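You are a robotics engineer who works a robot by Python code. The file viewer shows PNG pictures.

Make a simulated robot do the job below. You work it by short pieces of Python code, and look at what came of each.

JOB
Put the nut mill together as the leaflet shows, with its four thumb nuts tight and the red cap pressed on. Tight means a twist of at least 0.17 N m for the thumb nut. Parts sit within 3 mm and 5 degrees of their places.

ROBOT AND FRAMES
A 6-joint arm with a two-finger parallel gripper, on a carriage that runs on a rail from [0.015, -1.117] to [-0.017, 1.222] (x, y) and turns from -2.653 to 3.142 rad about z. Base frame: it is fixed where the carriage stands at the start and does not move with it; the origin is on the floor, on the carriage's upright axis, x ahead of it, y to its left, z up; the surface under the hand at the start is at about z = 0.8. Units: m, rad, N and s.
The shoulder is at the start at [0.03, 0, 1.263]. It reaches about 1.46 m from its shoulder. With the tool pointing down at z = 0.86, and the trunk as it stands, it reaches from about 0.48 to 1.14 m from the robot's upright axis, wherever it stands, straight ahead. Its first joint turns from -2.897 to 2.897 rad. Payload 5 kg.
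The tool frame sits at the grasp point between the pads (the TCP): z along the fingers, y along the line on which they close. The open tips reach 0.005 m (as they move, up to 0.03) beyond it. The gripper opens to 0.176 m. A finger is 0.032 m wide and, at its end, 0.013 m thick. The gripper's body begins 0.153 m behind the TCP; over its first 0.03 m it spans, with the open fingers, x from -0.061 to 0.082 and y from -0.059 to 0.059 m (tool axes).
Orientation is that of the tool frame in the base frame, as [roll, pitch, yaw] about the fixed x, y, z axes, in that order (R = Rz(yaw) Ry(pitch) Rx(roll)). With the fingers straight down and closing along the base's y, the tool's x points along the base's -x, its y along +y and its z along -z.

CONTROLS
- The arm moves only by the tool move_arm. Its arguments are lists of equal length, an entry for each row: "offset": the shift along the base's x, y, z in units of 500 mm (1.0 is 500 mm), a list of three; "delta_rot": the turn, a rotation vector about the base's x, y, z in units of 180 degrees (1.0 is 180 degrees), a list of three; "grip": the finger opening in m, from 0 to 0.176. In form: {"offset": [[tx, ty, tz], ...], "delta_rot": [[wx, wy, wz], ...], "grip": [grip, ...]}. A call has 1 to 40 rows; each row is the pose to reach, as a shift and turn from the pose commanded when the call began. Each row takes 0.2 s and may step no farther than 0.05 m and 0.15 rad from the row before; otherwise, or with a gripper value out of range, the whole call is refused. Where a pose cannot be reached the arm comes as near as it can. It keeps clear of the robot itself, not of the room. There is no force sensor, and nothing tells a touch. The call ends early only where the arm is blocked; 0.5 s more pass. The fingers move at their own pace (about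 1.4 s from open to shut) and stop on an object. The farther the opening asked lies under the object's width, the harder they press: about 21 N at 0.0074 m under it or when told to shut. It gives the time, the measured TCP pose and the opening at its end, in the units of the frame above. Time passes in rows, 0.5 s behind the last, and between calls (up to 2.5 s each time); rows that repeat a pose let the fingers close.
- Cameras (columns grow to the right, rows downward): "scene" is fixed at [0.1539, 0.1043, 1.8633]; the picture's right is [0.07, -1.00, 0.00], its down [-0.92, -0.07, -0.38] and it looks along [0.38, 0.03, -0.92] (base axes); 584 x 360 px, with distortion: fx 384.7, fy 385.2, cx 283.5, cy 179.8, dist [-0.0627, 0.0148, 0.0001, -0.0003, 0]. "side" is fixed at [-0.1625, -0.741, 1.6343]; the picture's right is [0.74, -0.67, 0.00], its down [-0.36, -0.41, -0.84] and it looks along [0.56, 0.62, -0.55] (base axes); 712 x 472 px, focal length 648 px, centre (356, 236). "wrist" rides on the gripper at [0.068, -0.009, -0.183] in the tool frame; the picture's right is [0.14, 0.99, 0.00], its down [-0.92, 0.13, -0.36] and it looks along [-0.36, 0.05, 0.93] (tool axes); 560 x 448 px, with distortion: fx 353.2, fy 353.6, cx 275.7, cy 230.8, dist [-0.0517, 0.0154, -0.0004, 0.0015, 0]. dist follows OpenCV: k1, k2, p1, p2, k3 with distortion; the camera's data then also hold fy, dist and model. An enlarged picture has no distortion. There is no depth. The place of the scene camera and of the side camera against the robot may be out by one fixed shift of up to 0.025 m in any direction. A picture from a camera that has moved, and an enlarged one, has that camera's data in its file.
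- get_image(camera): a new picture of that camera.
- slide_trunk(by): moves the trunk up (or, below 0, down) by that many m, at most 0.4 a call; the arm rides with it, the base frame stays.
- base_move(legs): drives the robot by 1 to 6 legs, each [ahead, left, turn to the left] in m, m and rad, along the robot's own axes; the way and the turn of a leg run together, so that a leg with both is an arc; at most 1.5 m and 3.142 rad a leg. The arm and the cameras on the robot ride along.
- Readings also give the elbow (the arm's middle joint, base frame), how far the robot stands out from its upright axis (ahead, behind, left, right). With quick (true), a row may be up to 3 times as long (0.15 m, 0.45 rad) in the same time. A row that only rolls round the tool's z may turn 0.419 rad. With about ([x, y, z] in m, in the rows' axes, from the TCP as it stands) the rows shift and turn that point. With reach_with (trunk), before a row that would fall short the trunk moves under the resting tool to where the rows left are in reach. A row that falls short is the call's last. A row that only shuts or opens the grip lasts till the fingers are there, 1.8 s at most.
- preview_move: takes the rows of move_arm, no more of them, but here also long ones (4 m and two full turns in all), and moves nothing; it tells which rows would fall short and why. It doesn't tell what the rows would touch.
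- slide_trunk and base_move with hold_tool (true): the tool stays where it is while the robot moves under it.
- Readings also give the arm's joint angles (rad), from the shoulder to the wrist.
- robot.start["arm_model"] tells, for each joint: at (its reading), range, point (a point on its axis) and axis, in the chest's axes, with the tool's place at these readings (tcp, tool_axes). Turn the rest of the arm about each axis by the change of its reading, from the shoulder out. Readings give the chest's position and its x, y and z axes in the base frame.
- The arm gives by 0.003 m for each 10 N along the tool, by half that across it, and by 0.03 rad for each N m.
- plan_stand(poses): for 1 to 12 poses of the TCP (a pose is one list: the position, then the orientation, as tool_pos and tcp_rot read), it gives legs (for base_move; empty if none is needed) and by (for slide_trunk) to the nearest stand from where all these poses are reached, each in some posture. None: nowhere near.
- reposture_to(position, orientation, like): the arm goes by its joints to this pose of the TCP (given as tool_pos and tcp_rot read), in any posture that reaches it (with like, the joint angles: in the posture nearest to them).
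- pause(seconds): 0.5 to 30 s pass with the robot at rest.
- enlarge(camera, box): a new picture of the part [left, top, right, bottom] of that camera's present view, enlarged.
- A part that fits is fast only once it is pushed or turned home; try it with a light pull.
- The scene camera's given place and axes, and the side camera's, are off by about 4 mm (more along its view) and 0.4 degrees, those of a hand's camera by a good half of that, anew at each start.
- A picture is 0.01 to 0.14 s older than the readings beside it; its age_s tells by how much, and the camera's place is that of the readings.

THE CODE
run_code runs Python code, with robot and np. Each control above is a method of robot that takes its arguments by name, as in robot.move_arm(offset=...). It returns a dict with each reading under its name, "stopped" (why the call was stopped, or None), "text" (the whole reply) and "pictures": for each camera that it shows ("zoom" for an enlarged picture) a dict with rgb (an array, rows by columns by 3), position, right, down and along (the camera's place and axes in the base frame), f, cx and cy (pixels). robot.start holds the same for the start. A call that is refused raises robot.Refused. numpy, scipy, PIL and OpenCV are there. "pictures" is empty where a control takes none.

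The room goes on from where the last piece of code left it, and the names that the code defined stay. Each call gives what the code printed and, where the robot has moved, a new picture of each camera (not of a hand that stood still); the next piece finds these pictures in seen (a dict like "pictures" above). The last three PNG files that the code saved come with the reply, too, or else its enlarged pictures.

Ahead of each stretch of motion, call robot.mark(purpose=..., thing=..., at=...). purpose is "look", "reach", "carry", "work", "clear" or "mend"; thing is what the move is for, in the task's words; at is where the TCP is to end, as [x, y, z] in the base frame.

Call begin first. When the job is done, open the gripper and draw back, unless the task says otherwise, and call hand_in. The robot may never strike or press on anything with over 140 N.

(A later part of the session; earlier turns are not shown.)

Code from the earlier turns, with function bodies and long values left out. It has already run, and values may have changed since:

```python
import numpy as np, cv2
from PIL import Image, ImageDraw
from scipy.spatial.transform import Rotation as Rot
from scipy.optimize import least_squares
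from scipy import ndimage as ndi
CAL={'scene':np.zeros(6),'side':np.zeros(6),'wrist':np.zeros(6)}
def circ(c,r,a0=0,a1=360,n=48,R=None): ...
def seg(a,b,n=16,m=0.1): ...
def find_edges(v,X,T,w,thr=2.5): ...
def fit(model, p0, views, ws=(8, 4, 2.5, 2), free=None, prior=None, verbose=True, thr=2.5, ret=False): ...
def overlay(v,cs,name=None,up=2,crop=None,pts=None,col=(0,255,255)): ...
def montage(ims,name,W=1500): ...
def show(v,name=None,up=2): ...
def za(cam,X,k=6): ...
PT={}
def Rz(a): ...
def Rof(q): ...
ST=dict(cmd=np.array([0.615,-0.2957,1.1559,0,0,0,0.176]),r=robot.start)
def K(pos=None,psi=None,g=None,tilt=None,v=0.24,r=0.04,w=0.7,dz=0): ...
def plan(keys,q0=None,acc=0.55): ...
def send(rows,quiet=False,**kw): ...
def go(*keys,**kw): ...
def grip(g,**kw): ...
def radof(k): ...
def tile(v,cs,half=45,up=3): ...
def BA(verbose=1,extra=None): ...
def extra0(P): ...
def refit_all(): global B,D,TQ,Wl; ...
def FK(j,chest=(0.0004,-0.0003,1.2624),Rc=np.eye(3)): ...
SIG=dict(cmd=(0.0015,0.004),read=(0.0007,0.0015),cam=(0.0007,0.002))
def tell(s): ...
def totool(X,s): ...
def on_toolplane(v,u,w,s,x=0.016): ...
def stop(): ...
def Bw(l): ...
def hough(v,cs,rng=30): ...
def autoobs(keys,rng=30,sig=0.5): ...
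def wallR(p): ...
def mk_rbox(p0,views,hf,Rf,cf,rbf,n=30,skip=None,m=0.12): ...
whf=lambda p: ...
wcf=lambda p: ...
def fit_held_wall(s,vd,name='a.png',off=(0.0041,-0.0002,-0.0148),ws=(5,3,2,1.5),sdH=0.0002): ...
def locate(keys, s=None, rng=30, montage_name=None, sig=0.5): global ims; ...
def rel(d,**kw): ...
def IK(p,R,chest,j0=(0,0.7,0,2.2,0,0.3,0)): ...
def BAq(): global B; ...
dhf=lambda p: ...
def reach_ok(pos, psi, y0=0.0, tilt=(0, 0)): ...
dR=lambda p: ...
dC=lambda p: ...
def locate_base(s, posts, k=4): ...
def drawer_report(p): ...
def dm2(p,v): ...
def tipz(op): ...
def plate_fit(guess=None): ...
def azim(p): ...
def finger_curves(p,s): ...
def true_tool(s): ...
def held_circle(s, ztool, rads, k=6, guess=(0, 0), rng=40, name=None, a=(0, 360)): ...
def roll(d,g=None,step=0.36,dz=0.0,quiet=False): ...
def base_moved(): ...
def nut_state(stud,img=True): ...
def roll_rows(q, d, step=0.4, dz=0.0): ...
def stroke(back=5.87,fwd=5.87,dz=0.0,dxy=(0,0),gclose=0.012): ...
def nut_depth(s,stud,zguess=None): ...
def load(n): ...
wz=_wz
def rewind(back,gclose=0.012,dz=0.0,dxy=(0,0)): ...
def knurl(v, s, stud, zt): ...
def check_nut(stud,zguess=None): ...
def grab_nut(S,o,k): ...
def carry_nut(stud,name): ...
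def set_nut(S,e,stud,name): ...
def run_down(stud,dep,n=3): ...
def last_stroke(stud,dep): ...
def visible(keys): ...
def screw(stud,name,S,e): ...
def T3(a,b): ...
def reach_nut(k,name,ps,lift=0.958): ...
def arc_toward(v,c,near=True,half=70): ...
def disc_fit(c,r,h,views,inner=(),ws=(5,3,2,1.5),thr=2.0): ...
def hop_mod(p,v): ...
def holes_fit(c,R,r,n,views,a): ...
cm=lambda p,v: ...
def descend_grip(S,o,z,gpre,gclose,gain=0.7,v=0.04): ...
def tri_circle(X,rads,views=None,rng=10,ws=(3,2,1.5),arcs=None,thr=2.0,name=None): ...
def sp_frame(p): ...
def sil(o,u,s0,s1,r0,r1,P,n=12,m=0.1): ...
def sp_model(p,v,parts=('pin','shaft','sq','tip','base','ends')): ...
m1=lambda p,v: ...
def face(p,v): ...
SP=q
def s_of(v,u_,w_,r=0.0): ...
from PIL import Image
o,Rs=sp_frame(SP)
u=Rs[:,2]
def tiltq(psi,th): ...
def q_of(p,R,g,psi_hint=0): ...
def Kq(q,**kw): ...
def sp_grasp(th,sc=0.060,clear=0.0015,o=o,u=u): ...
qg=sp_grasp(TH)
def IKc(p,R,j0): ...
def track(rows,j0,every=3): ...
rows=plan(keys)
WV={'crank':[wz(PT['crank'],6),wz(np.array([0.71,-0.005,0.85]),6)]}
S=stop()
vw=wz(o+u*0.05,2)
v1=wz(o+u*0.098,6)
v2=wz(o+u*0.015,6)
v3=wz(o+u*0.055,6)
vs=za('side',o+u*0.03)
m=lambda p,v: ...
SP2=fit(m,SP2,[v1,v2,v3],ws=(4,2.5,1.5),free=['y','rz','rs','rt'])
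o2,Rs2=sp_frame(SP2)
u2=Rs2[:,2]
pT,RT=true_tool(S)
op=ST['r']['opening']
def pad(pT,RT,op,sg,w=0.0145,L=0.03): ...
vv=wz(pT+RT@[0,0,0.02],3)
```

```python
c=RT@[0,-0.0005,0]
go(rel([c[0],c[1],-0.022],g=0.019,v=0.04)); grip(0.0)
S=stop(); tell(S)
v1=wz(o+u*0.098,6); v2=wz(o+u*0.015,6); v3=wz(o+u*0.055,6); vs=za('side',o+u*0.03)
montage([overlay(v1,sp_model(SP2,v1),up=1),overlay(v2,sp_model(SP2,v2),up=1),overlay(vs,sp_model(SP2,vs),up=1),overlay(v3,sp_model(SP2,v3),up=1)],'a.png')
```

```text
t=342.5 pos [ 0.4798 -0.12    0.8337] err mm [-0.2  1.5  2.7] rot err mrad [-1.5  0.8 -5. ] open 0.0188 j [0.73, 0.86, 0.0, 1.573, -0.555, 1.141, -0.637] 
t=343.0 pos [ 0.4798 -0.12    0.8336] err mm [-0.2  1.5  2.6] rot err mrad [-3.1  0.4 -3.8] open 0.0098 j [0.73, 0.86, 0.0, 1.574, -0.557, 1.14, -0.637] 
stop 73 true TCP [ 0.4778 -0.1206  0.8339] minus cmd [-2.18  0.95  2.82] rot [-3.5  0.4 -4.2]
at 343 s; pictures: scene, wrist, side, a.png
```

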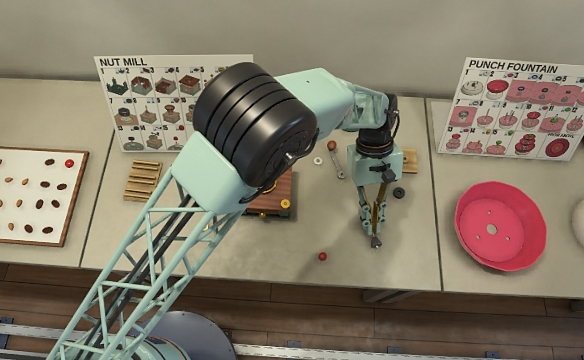

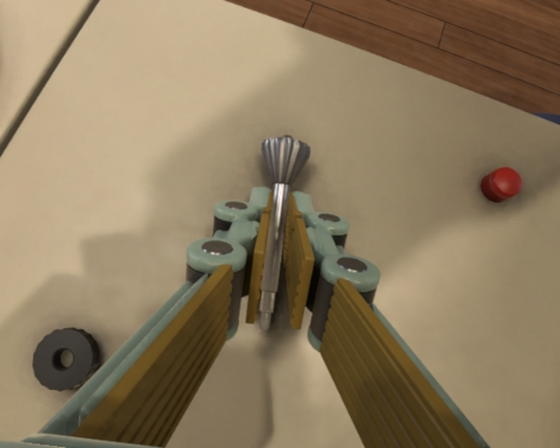

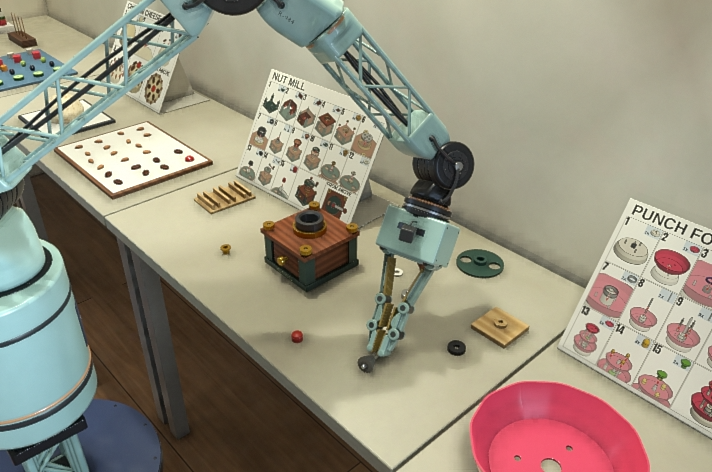

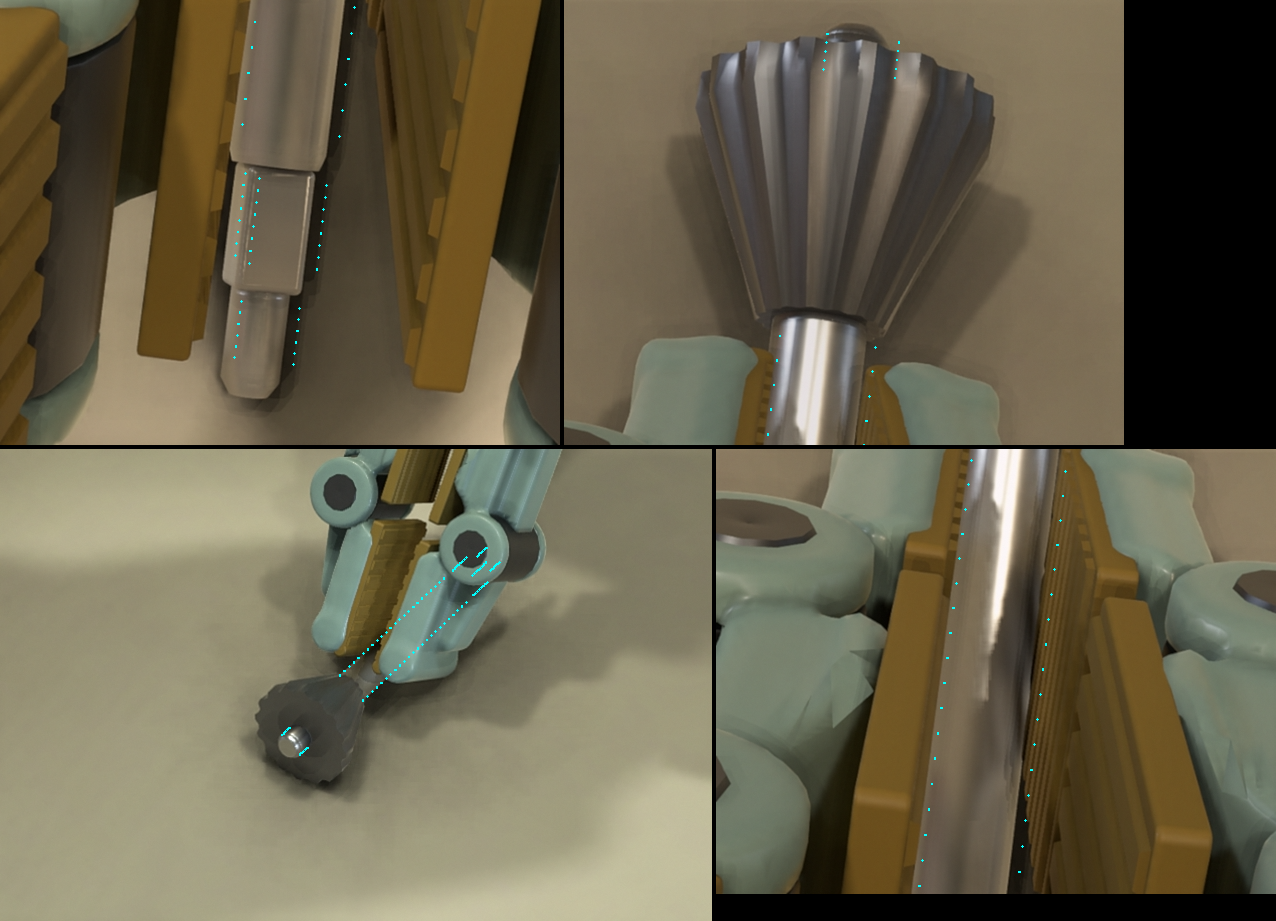

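```python
SP3=fit(m,SP2,[v1,v2,v3],ws=(12,6,2.5,1.5),free=['y','rz'])
o3,Rs3=sp_frame(SP3); pT,RT=true_tool(S); u3=Rs3[:,2]
Lo=totool(o3,S); LR=RT.T@Rs3; print(Lo,LR[:,2],Lo+LR[:,2]*0.055)
REF=dict(v1=v1,v2=v2,v3=v3,S=S)
# lateral profile across the square
def sqprof(v,o,R,s0=0.094,s1=0.102):
    P=v.pose()[0]; u=R[:,2]; c=o+u*(s0+s1)/2; w=np.cross(u,c-P); w/=np.linalg.norm(w); t=np.arange(-6,6.01,0.05)*1e-3
    f=np.cross(w,u); f*=np.sign(f@(P-c))
    pr=0
    for s in np.linspace(s0,s1,30):
        p=v.proj(o+u*s+t[:,None]*w+f*0.002); pr=pr+ndi.map_coordinates(v.img.astype(float).mean(2),[p[:,1]-.5,p[:,0]-.5],order=1)/30
    return t,pr,w,f
t,pr,w,f=sqprof(v1,o3,Rs3); print(RT.T@w,RT.T@f)
im=Image.new('RGB',(1210,420),'white'); d=ImageDraw.Draw(im)
for k in range(-6,7): d.line([600+k*100,0,600+k*100,420],fill=(200,200,200)); d.text((603+k*100,5),str(k),fill=(0,0,0))
d.line([(600+a*1e5,410-2*b) for a,b in zip(t,pr)],fill=(255,0,0)); im.save('a.png')
Image.fromarray(v1.img).crop((180,130,360,420)).resize((720,1160),Image.BICUBIC).save('b.png')
WV['spacer']=[wz(PT['spacer'],5)]; WV['cap']=[wz(PT['cap'],6)]
montage([show(WV['spacer'][0],up=1),show(WV['cap'][0],up=1)],'c.png')
```

```text
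{'y': -0.13437, 'rz': -0.01162} med|r| 0.36 n=55
[0.0395 0.0009 0.0454] [-0.8788 -0.0077 -0.4771] [-0.0089  0.0004  0.0192]
[ 0.0165  0.9988 -0.0465] [ 0.4768 -0.0488 -0.8776]
at 343 s; pictures: a.png, b.png, c.png
```

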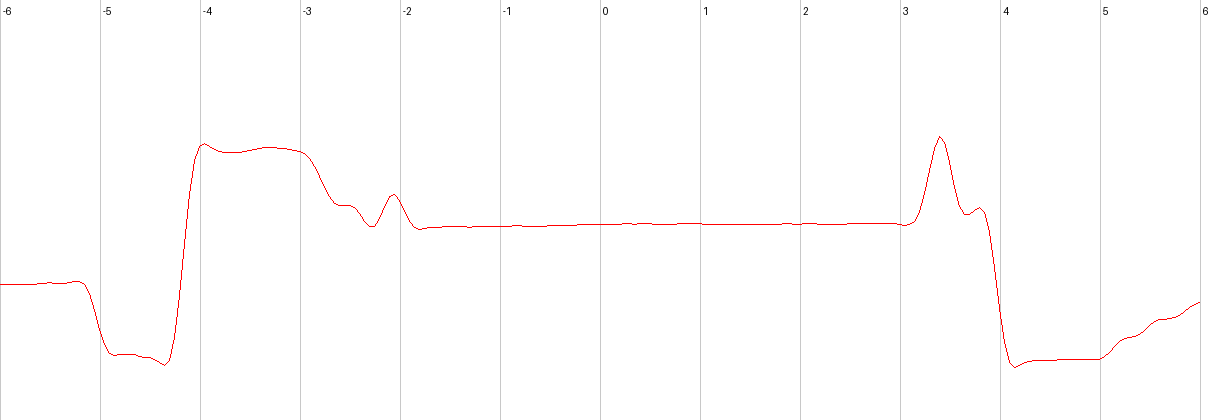

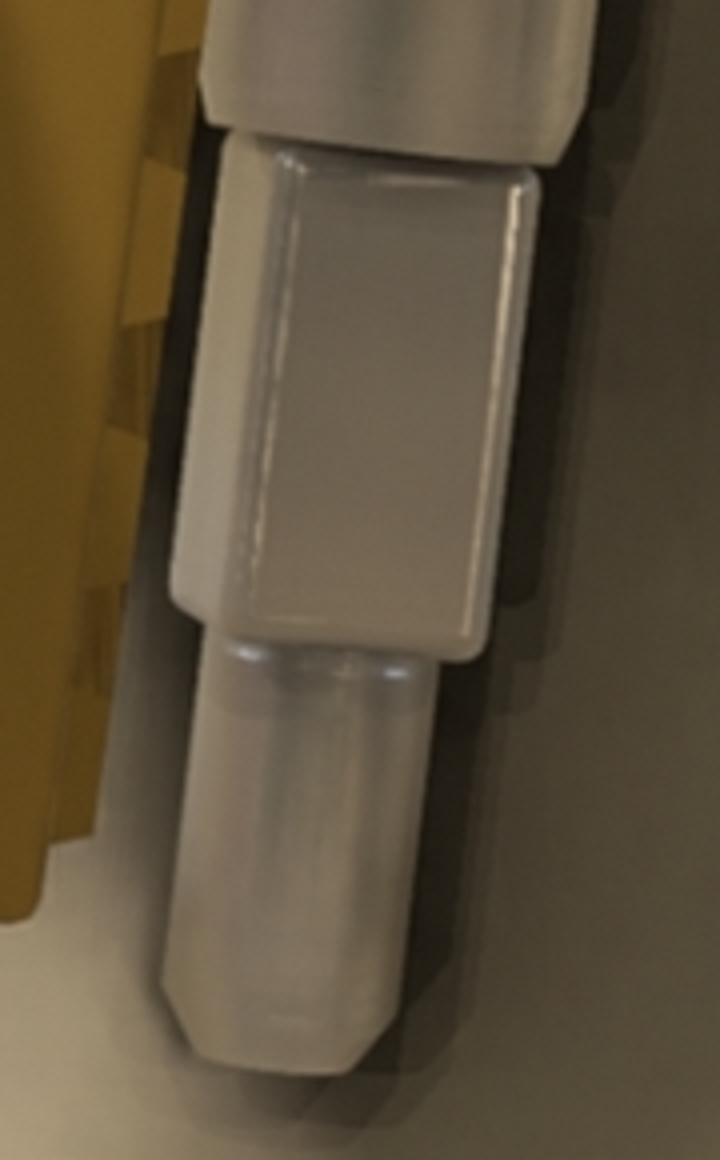

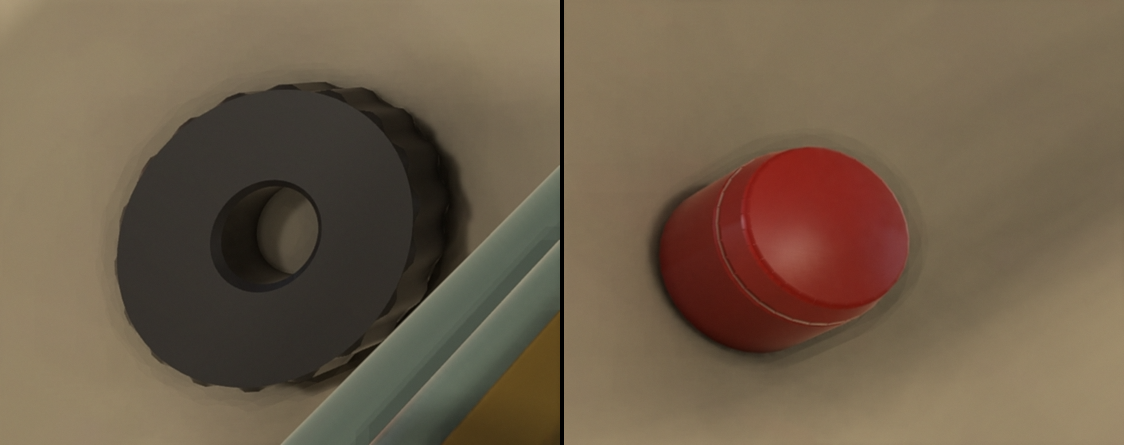

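```python
SP3['phi']=-0.17; o3,Rs3=sp_frame(SP3); LR=RT.T@Rs3
Rf=Rz(0.0102+np.pi/2)@LR.T; pf=PT['sieve']-Rf@Lo; qf=q_of(pf,Rf,0.0,1.8); print(qf)
qa=qf.copy(); qa[2]+=0.038; qa[:3]-=np.array([-0.002,0.0015,0.001])
keys=[K(dz=0.02,v=0.06,r=0.01),K(dz=0.06,v=0.2,r=0.05),Kq(qa,dz=0.035,r=0.03),Kq(qa,v=0.08)]
rows=plan(keys)
for q in rows[::2]:
    R=Rof(q); print(np.round(q[:3]+R@Lo,3),np.round(q[:3]+R@(Lo+LR[:,2]*0.115),3))
robot.mark(purpose='carry',thing='spindle',at=[float(x) for x in qf[:3]])
send(rows)
S=stop(); S['loaded']=True; tell(S)
pT,RT=true_tool(S)
def inhand(S):
    pT,RT=true_tool(S); p=dict(SP3); c=pT+RT@Lo; p.update(x=c[0],y=c[1],z=c[2],rx=0,ry=0,rz=0,phi=0,R0=RT@LR); return p
SP4=inhand(S); o4,R4=sp_frame(SP4); u4=R4[:,2]
v1=wz(o4+u4*0.098,6); v2=wz(o4+u4*0.015,6); v3=wz(o4+u4*0.055,6); vs=za('side',o4+u4*0.035)
montage([overlay(v1,sp_model(SP4,v1),up=1),overlay(v2,sp_model(SP4,v2),up=1),overlay(vs,sp_model(SP4,vs),up=1),overlay(v3,sp_model(SP4,v3),up=1)],'a.png')
```

```text
[0.5604 0.1654 0.9559 1.7522 1.0575 0.1844 0.    ]
[ 0.423 -0.136  0.826] [ 0.534 -0.107  0.813]
[ 0.423 -0.136  0.851] [ 0.534 -0.107  0.837]
[ 0.43  -0.118  0.901] [ 0.539 -0.082  0.894]
[ 0.445 -0.08   0.91 ] [ 0.548 -0.03   0.921]
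[ 0.461 -0.039  0.918] [0.555 0.019 0.951]
[0.48  0.004 0.925] [0.559 0.063 0.984]
[0.499 0.051 0.934] [0.562 0.101 1.016]
[0.521 0.1   0.945] [0.562 0.135 1.046]
[0.543 0.151 0.96 ] [0.56  0.166 1.072]
[0.558 0.185 0.947] [0.558 0.185 1.062]
Traceback (most recent call last):
  File "code118", line 9, in <module>
    send(rows)
    ~~~~^^^^^^
  File "code15", line 49, in send
    rr=rows[i:i+40]; r=robot.move_arm(**rows_args(rr,ST['cmd']),**kw); ST['cmd']=rr[-1].copy(); ST['r']=r
                       ~~~~~~~~~~~~~~^^^^^^^^^^^^^^^^^^^^^^^^^^^^^^^^
Refused: row 6 steps farther than a row can; nothing moved
at 343 s; pictures: scene, wrist, side
```

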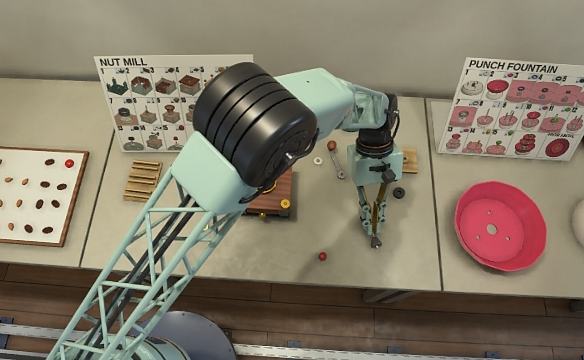

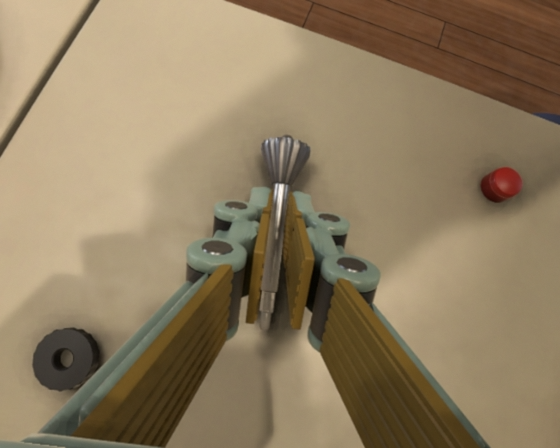

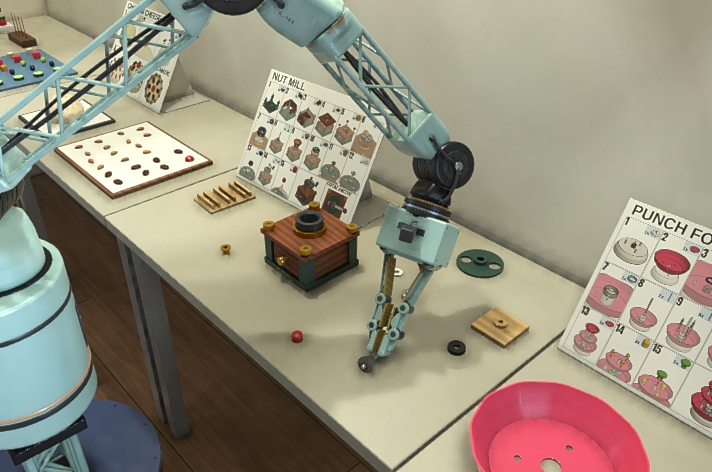

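```python
def maxstep(rows,q0=None):
    Q=np.vstack([ST['cmd'] if q0 is None else q0,rows])
    return max(np.linalg.norm(a[:3]-b[:3]) for a,b in zip(Q[:-1],Q[1:])),max(Rot.from_matrix(Rof(a)@Rof(b).T).magnitude() for a,b in zip(Q[:-1],Q[1:]))
keys=[K(dz=0.02,v=0.06,r=0.01),K(dz=0.06,v=0.2,r=0.05,w=0.58),Kq(qa,dz=0.035,r=0.03,w=0.58),Kq(qa,v=0.08,w=0.58)]
rows=plan(keys); print(len(rows),maxstep(rows))
robot.mark(purpose='carry',thing='spindle',at=[float(x) for x in qf[:3]])
send(rows)
S=stop(); S['loaded']=True; tell(S)
pT,RT=true_tool(S)
def inhand(S):
    pT,RT=true_tool(S); p=dict(SP3); c=pT+RT@Lo; p.update(x=c[0],y=c[1],z=c[2],rx=0,ry=0,rz=0,phi=0,R0=RT@LR); return p
SP4=inhand(S); o4,R4=sp_frame(SP4); u4=R4[:,2]
v1=wz(o4+u4*0.098,6); v2=wz(o4+u4*0.015,6); v3=wz(o4+u4*0.055,6); vs=za('side',o4+u4*0.035)
montage([overlay(v1,sp_model(SP4,v1),up=1),overlay(v2,sp_model(SP4,v2),up=1),overlay(vs,sp_model(SP4,vs),up=1),overlay(v3,sp_model(SP4,v3),up=1)],'a.png')
```

```text
23 (np.float64(0.029140462624770696), 0.1260304370276679)
t=348.2 pos [0.5625 0.1639 0.9943] err mm [0.1 0.  1.4] rot err mrad [-0.4 -0.3  0.4] open 0.0098 j [0.817, 0.812, 0.0, 1.559, 0.51, 1.744, -2.754] 
stop 74 true TCP [0.5605 0.1639 0.9942] minus cmd [-1.83  0.07  1.29] rot [-0.3  0.2  0.3]
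at 348 s; pictures: scene, wrist, side, a.png
```

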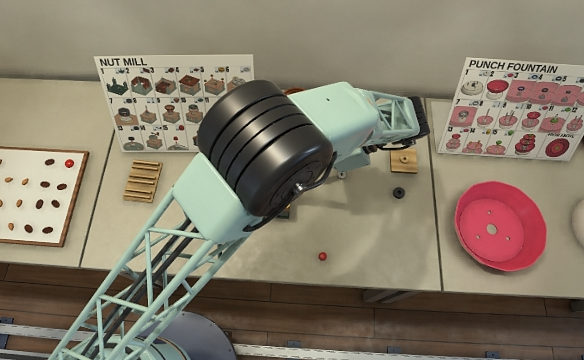

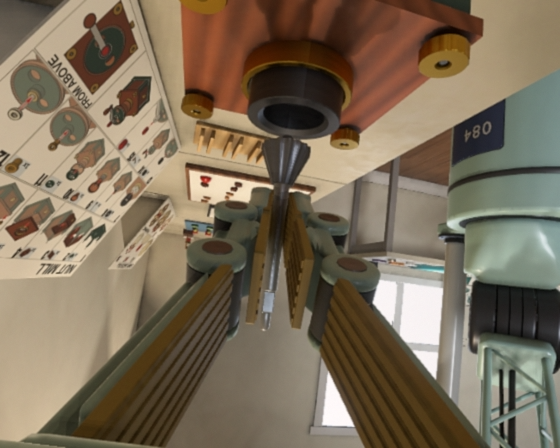

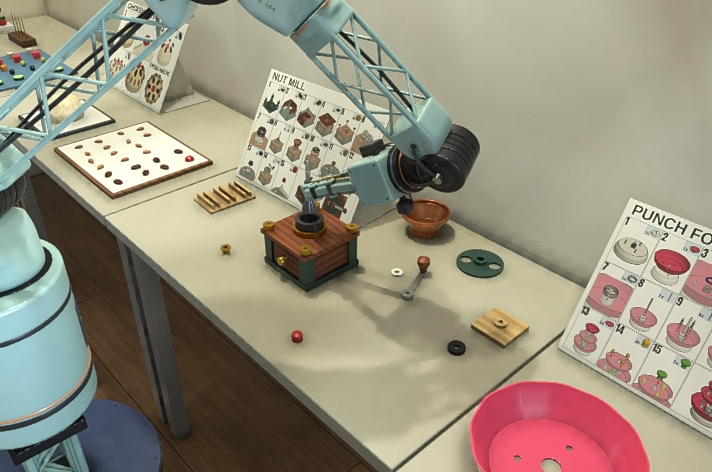

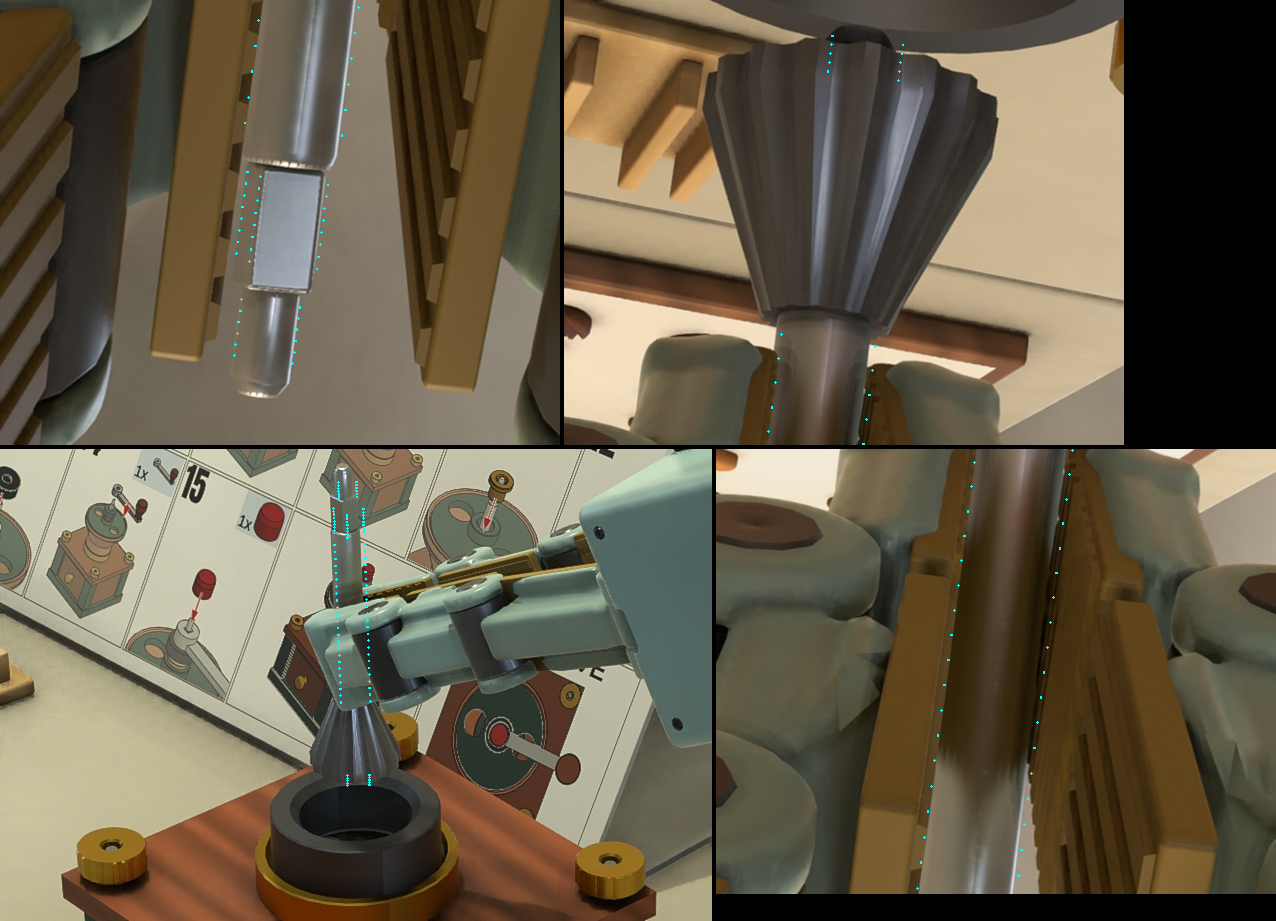

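```python
locate(['nutFL','nutBL','nutFR','burr'],montage_name='b.png')
SP4=inhand(S); o4,R4=sp_frame(SP4); u4=R4[:,2]; print(o4,u4)
vs2=za('side',o4+u4*0.06); vr=wz(PT['burr'],3)
ringm=lambda p,v:[circ([p['x'],p['y'],p['z']],0.02286,n=60),circ([p['x'],p['y'],p['z']],p['ro'],n=60)]
pr=dict(x=PT['burr'][0],y=PT['burr'][1],z=PT['burr'][2],ro=0.0290)
montage([overlay(vr,ringm(pr,vr),up=2,crop=40),overlay(vs,ringm(pr,vs),up=3,crop=40),overlay(vs2,sp_model(SP4,vs2),up=3,crop=80)],'a.png')
```

```text
locate [('nutFL', np.float64(0.1)), ('nutBL', np.float64(0.2))] ['nutFR:wr r=3.94 q=9.00 X', 'burr:wr r=22.82 q=9.00 X']
stop 74 true TCP [0.5601 0.1671 0.9958] minus cmd [-2.21  3.22  2.9 ] rot [1.3 0.  0.5]
[0.556  0.1878 0.9395] [ 0.     -0.0013  1.    ]
at 348 s; pictures: b.png, a.png
```

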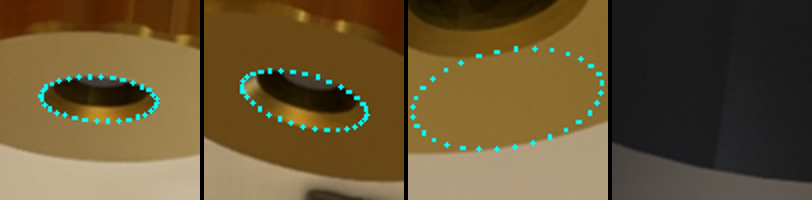

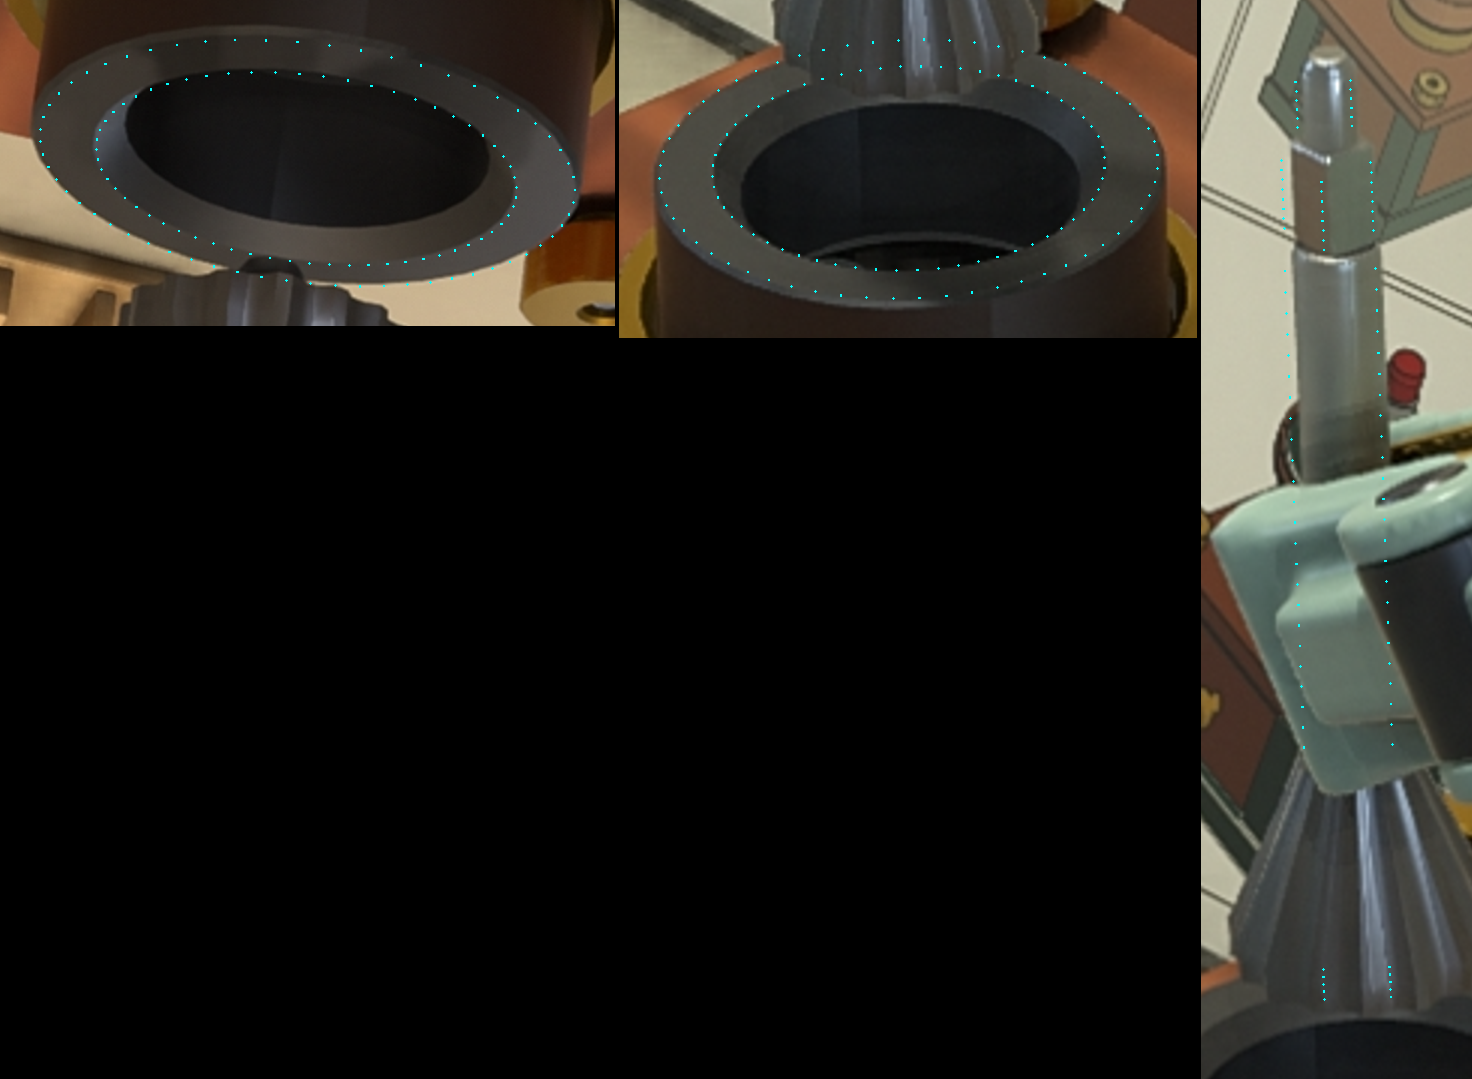

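```python
def locfit(S,items,ws=(10,5,2.5,1.5),thr=2.0,sig=1.5,name=None):
    # items: list of (view, curves); fits the stop's camera pose on fixed curves
    sg=lambda k: np.repeat(SIG[k],3)
    for w in ws:
        obs=[]
        for v,cs in items:
            X=np.concatenate([c[0] for c in cs]); T=np.concatenate([c[1] for c in cs]); obs.append((v,X)+find_edges(v,X,T,w,thr))
        d0=S['dP'].copy(); S['dP'][:]=0
        f=lambda d: np.concatenate([((v.proj(X,CAL['wrist']+d)-e)*n).sum(1)[ok]/max(sig,w/2) for v,X,e,n,ok in obs]+[(d-S['n_read'])/sg('read'),(d-S['n_cam'])/sg('cam')])
        r=least_squares(f,d0,x_scale=1e-3,loss='cauchy',f_scale=1.0); S['dP'][:]=r.x
    print('locfit med px %.2f'%(np.median(abs(r.fun[:-12]))*sig),[int(o[4].sum()) for o in obs]); tell(S)
    ims=[overlay(v,cs,up=1,crop=25) for v,cs in items]
    if name: montage(ims,name)
    return ims
print(SIG)
items=[(wz(PT[k],6),[circ(PT[k],0.0041,n=30)]) for k in ('nutFL','nutBL','nutFR')]
items.append((vr,[circ(PT['burr'],0.02286,n=60),circ(PT['burr'],0.0298,n=60)]))
w=np.repeat([1/0.0007**2,1/0.0015**2],3); w2_=np.repeat([1/0.0007**2,1/0.002**2],3); S['dP'][:]=(S['n_read']*w+S['n_cam']*w2_)/(w+w2_)
montage([overlay(v,cs,up=1,crop=60) for v,cs in items],'b.png')
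locfit(S,items,ws=(14,8,4,2.5,1.5),name='a.png')
```

```text
{'cmd': (0.0015, 0.004), 'read': (0.0007, 0.0015), 'cam': (0.0007, 0.002)}
locfit med px 0.80 [15, 14, 4, 45]
stop 74 true TCP [0.5613 0.164  0.9941] minus cmd [-1.02  0.16  1.18] rot [-0.5  1.2  0.3]
at 348 s; pictures: b.png, a.png
```

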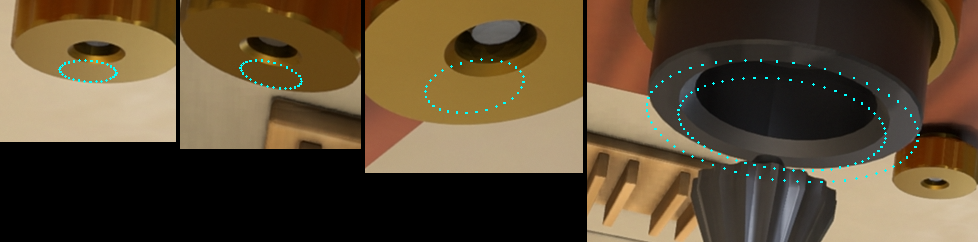

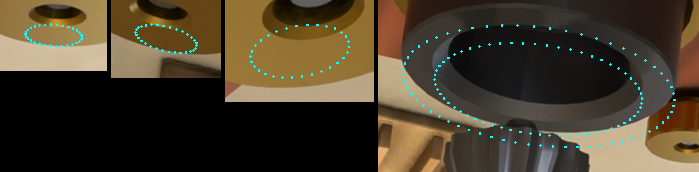

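```python
def locfit(S,items,ws=(5,2.5,1.5),thr=2.0,sig=1.5,name=None,sp=0.003,rng=0):
    sg=np.repeat([sp,0.0015],3); n0=(S['n_read']+S['n_cam'])/2
    if rng:
        ob=[]
        for v,cs in items:
            X=np.concatenate([c[0] for c in cs]).mean(0); ob.append((v,X,v.proj(X)+hough(v,cs,rng)))
        d0=S['dP'].copy(); S['dP'][:]=0
        r=least_squares(lambda d: np.concatenate([(v.proj(X,CAL['wrist']+d)-e)/2 for v,X,e in ob]+[(d-n0)/sg]),d0,x_scale=1e-3,loss='cauchy',f_scale=2); S['dP'][:]=r.x; print(np.round(r.fun,1))
    for w in ws:
        obs=[]
        for v,cs in items:
            X=np.concatenate([c[0] for c in cs]); T=np.concatenate([c[1] for c in cs]); obs.append((v,X)+find_edges(v,X,T,w,thr))
        d0=S['dP'].copy(); S['dP'][:]=0
        f=lambda d: np.concatenate([((v.proj(X,CAL['wrist']+d)-e)*n).sum(1)[ok]/max(sig,w/2) for v,X,e,n,ok in obs]+[(d-n0)/sg])
        r=least_squares(f,d0,x_scale=1e-3,loss='cauchy',f_scale=1.0); S['dP'][:]=r.x
    print('locfit med px %.2f'%(np.median(abs(r.fun[:-6]))*sig),[int(o[4].sum()) for o in obs]); tell(S)
    ims=[overlay(v,cs,up=2,crop=25) for v,cs in items]
    if name: montage(ims,name)
    return ims
locfit(S,items,name='a.png',rng=50)
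SP4=inhand(S); o4,R4=sp_frame(SP4); u4=R4[:,2]; print(o4,u4)
```

```text
[-0.3 -0.2  0.2  0.2  0.1 -0.  -0.1  0.2 -0.2  0.7  0.9  0.1  0.   0.1]
locfit med px 0.62 [30, 30, 30, 107]
stop 74 true TCP [0.5598 0.1671 0.996 ] minus cmd [-2.59  3.21  3.08] rot [ 0.2 -1.7 -1.3]
[0.5558 0.1878 0.9396] [-0.0017 -0.0002  1.    ]
at 348 s; pictures: a.png
```

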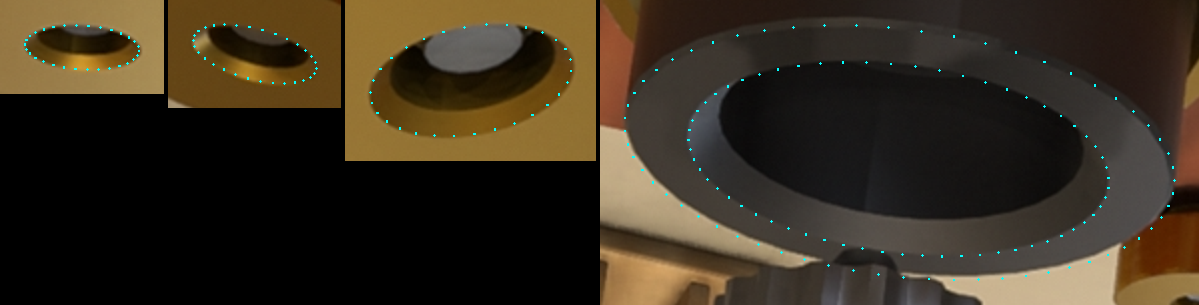

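```python
def sp_m2(p,v):
    o,R=sp_frame(p); u=R[:,2]; P=v.pose()[0]
    if v.cam=='side':
        return sil(o,u,0.074,0.090,0.005,0.005,P,16,0.03)+sil(o,u,0.1055,0.1125,0.003,0.003,P,8)+sil(o,u,0.003,0.018,p['c0'],p['c1'],P,14,0.03)
    return sil(o,u,0.027,0.040,0.005,0.005,P,10,0.03)+sil(o,u,0.075,0.090,0.005,0.005,P,12,0.03)+sil(o,u,0.1055,0.1125,0.003,0.003,P,8)+sil(o,u,0.003,0.022,p['d0'],p['d1'],P,14,0.03)
def spfit(S,name='a.png',rb=True):
    p=inhand(S); p.update(CONE); o4,R4=sp_frame(p); u4=R4[:,2]
    v1=wz(o4+u4*0.098,6); v2=wz(o4+u4*0.018,6); vs=za('side',o4+u4*0.05)
    p=fit(sp_m2,p,[v1,v2,vs],ws=(5,3,2,1.5),free=['x','y','rx','ry']+list(CONE),thr=2.0)
    q=fit(lambda q,v:[circ([q['x'],q['y'],q['z']],0.02286,150,320,n=40),circ([q['x'],q['y'],q['z']-0.001],0.0298,130,330,n=40)],dict(x=PT['burr'][0],y=PT['burr'][1],z=PT['burr'][2]),[vs],ws=(2.5,1.5),free=['x','y'],verbose=False)
    print('side ring lateral bias mm',1000*(np.array([q['x'],q['y']])-PT['burr'][:2])@np.array([0.79,-0.61]))
    montage([overlay(v,sp_m2(p,v),up=2,crop=30) for v in (v1,v2,vs)],name)
    o,R=sp_frame(p); print('base',o,'axis',R[:,2],'pin - hole mm',1000*(o-R[:,2]*0.007-PT['sieve']))
    return p,(v1,v2,vs)
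CONE=dict(c0=0.0152,c1=0.0098,d0=0.0152,d1=0.0083)
SP4,vv=spfit(S)
```

```text
{'x': 0.55585, 'y': 0.18698, 'rx': 0.00701, 'ry': 0.00194, 'c0': 0.01588, 'c1': 0.01014, 'd0': 0.01594, 'd1': 0.00786} med|r| 0.32 n=140
side ring lateral bias mm 0.04664621783833367
base [0.5559 0.187  0.9396] axis [ 0.0002 -0.0072  1.    ] pin - hole mm [-0.3694  0.9752 33.0821]
at 348 s; pictures: a.png
```

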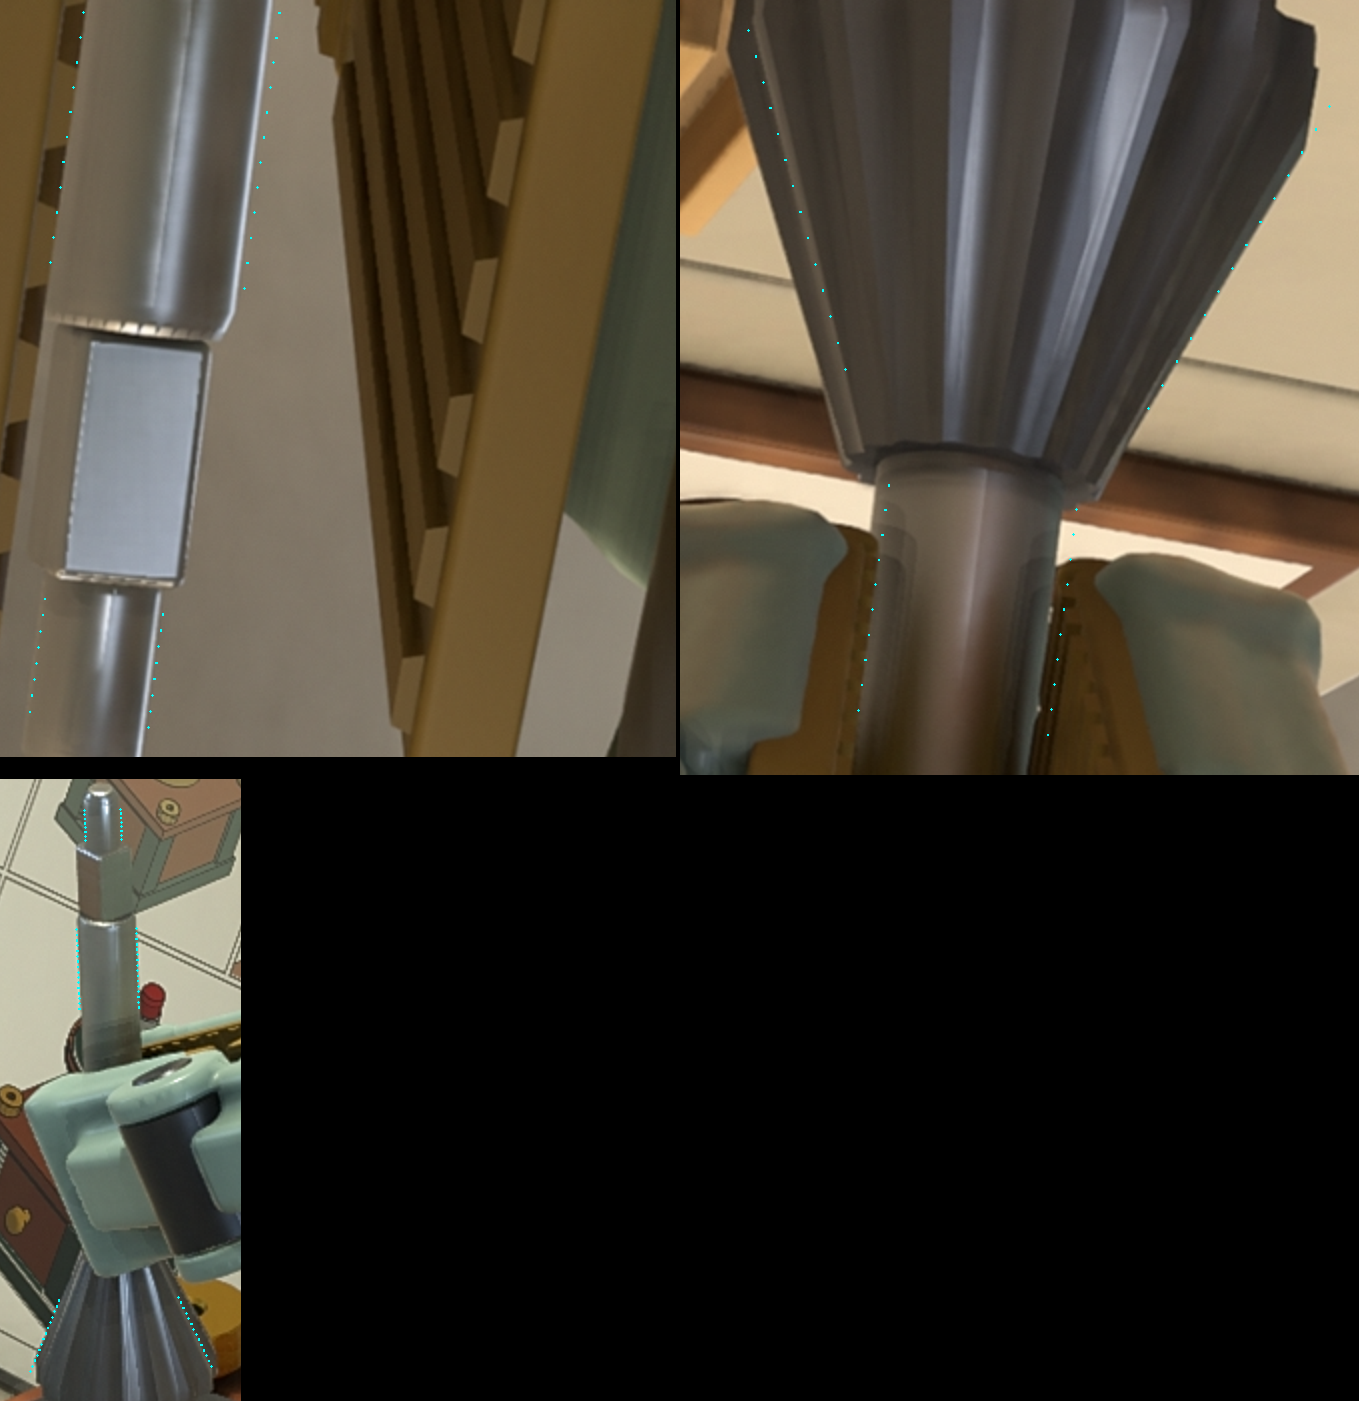

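```python
p=dict(SP4); p['x']+=0.0007; p['y']-=0.0004; p['ry']-=0.004; p.update(d0=0.0159,d1=0.0077,c0=0.0162,c1=0.0098)
p=fit(sp_m2,p,list(vv),ws=(2.5,2,1.5),free=['x','y','rx','ry']+list(CONE),thr=2.0)
montage([overlay(v,sp_m2(p,v),up=2 if v.cam=='wrist' else 3,crop=30) for v in vv],'a.png',W=1800)
o4,R4=sp_frame(p); print('base',o4,'axis',R4[:,2],'pin - hole mm',1000*(o4-R4[:,2]*0.007-PT['sieve']))
```

```text
{'x': 0.55689, 'y': 0.18677, 'rx': 0.00067, 'ry': -0.00669, 'c0': 0.01701, 'c1': 0.0107, 'd0': 0.01614, 'd1': 0.00823} med|r| 0.20 n=135
base [0.5569 0.1868 0.9396] axis [-0.0084 -0.0009  1.    ] pin - hole mm [ 0.7269  0.7215 33.0821]
at 348 s; pictures: a.png
```

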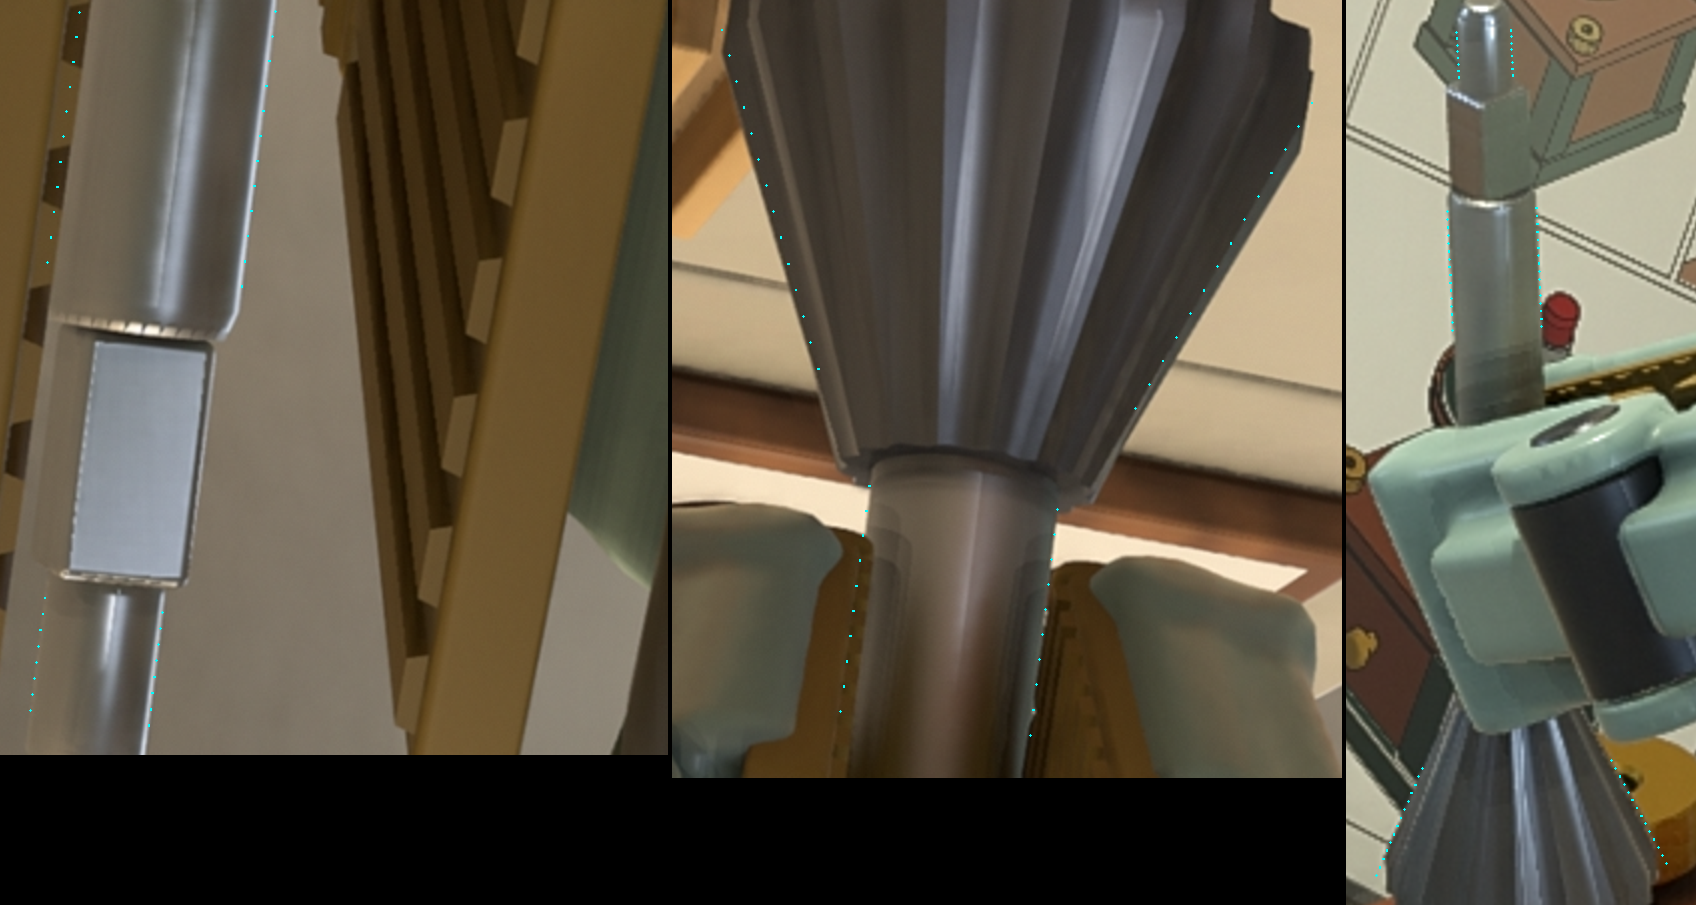

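```python
pT,RT=true_tool(S)
p['x']-=0.00015; p['ry']+=0.002; o4,R4=sp_frame(p)
Lo=totool(o4,S); LR=RT.T@R4; CONE={k:p[k] for k in CONE}
def shift_about(X,S,d,w):
    # new cmd so that the held point X moves by d and the tool turns by rotvec w
    pT,RT=true_tool(S); Q=Rot.from_rotvec(w).as_matrix(); q=ST['cmd']
    return q_of(q[:3]+np.array(d)+(X-pT)-Q@(X-pT),Q@Rof(q),q[6],q[3])
pin=o4-R4[:,2]*0.007; e=PT['sieve']-pin; print(e)
qn=shift_about(pin,S,[e[0]*0.8,e[1]*0.8,e[2]+0.0025],np.cross(R4[:,2],[0,0,1])*0.8)
go(Kq(qn,v=0.04))
S0=S; S=stop(); S['loaded']=True
def tilt_items():
    it=[]
    for k in ('nutFL','nutBL','nutFR','nutBR'):
        v=wz(PT[k],6)
        if v is not None: it.append((v,[circ(PT[k],0.0041,n=30)]))
    return it
S['dP'][:]=S0['dP']
items=tilt_items(); locfit(S,items,name='b.png',rng=25)
SP4=inhand(S); o4,R4=sp_frame(SP4); print('base',o4,'axis',R4[:,2],'pin - hole mm',1000*(o4-R4[:,2]*0.007-PT['sieve']))
SP4.update(CONE); v2=wz(o4+R4[:,2]*0.024,4); vs=za('side',o4+R4[:,2]*0.05)
montage([overlay(v2,sp_m2(SP4,v2)+[circ(PT['burr'],0.02286,n=60)],up=2),overlay(vs,sp_m2(SP4,vs),up=3,crop=30)],'a.png')
```

```text
[-0.0006 -0.0007 -0.0331]
t=349.7 pos [0.564  0.1646 0.9643] err mm [1.8 1.3 2. ] rot err mrad [ 0.5 -6.4 -1.4] open 0.0098 j [0.815, 0.843, 0.0, 1.569, 0.508, 1.707, -2.773] 
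[-0.4 -0.  -0.1  0.3  0.2 -0.7  0.1  0.4 -0.1  0.6  1.3  0.1  0.   0.8]
locfit med px 0.30 [30, 30, 30, 25]
stop 75 true TCP [0.5606 0.1679 0.9657] minus cmd [-1.67  4.55  3.34] rot [ 0.8 -6.3 -0.9]
base [0.5575 0.1876 0.9093] axis [-0.0059 -0.0008  1.    ] pin - hole mm [1.3075 1.5196 2.7536]
at 350 s; pictures: scene, wrist, side, b.png, a.png
```

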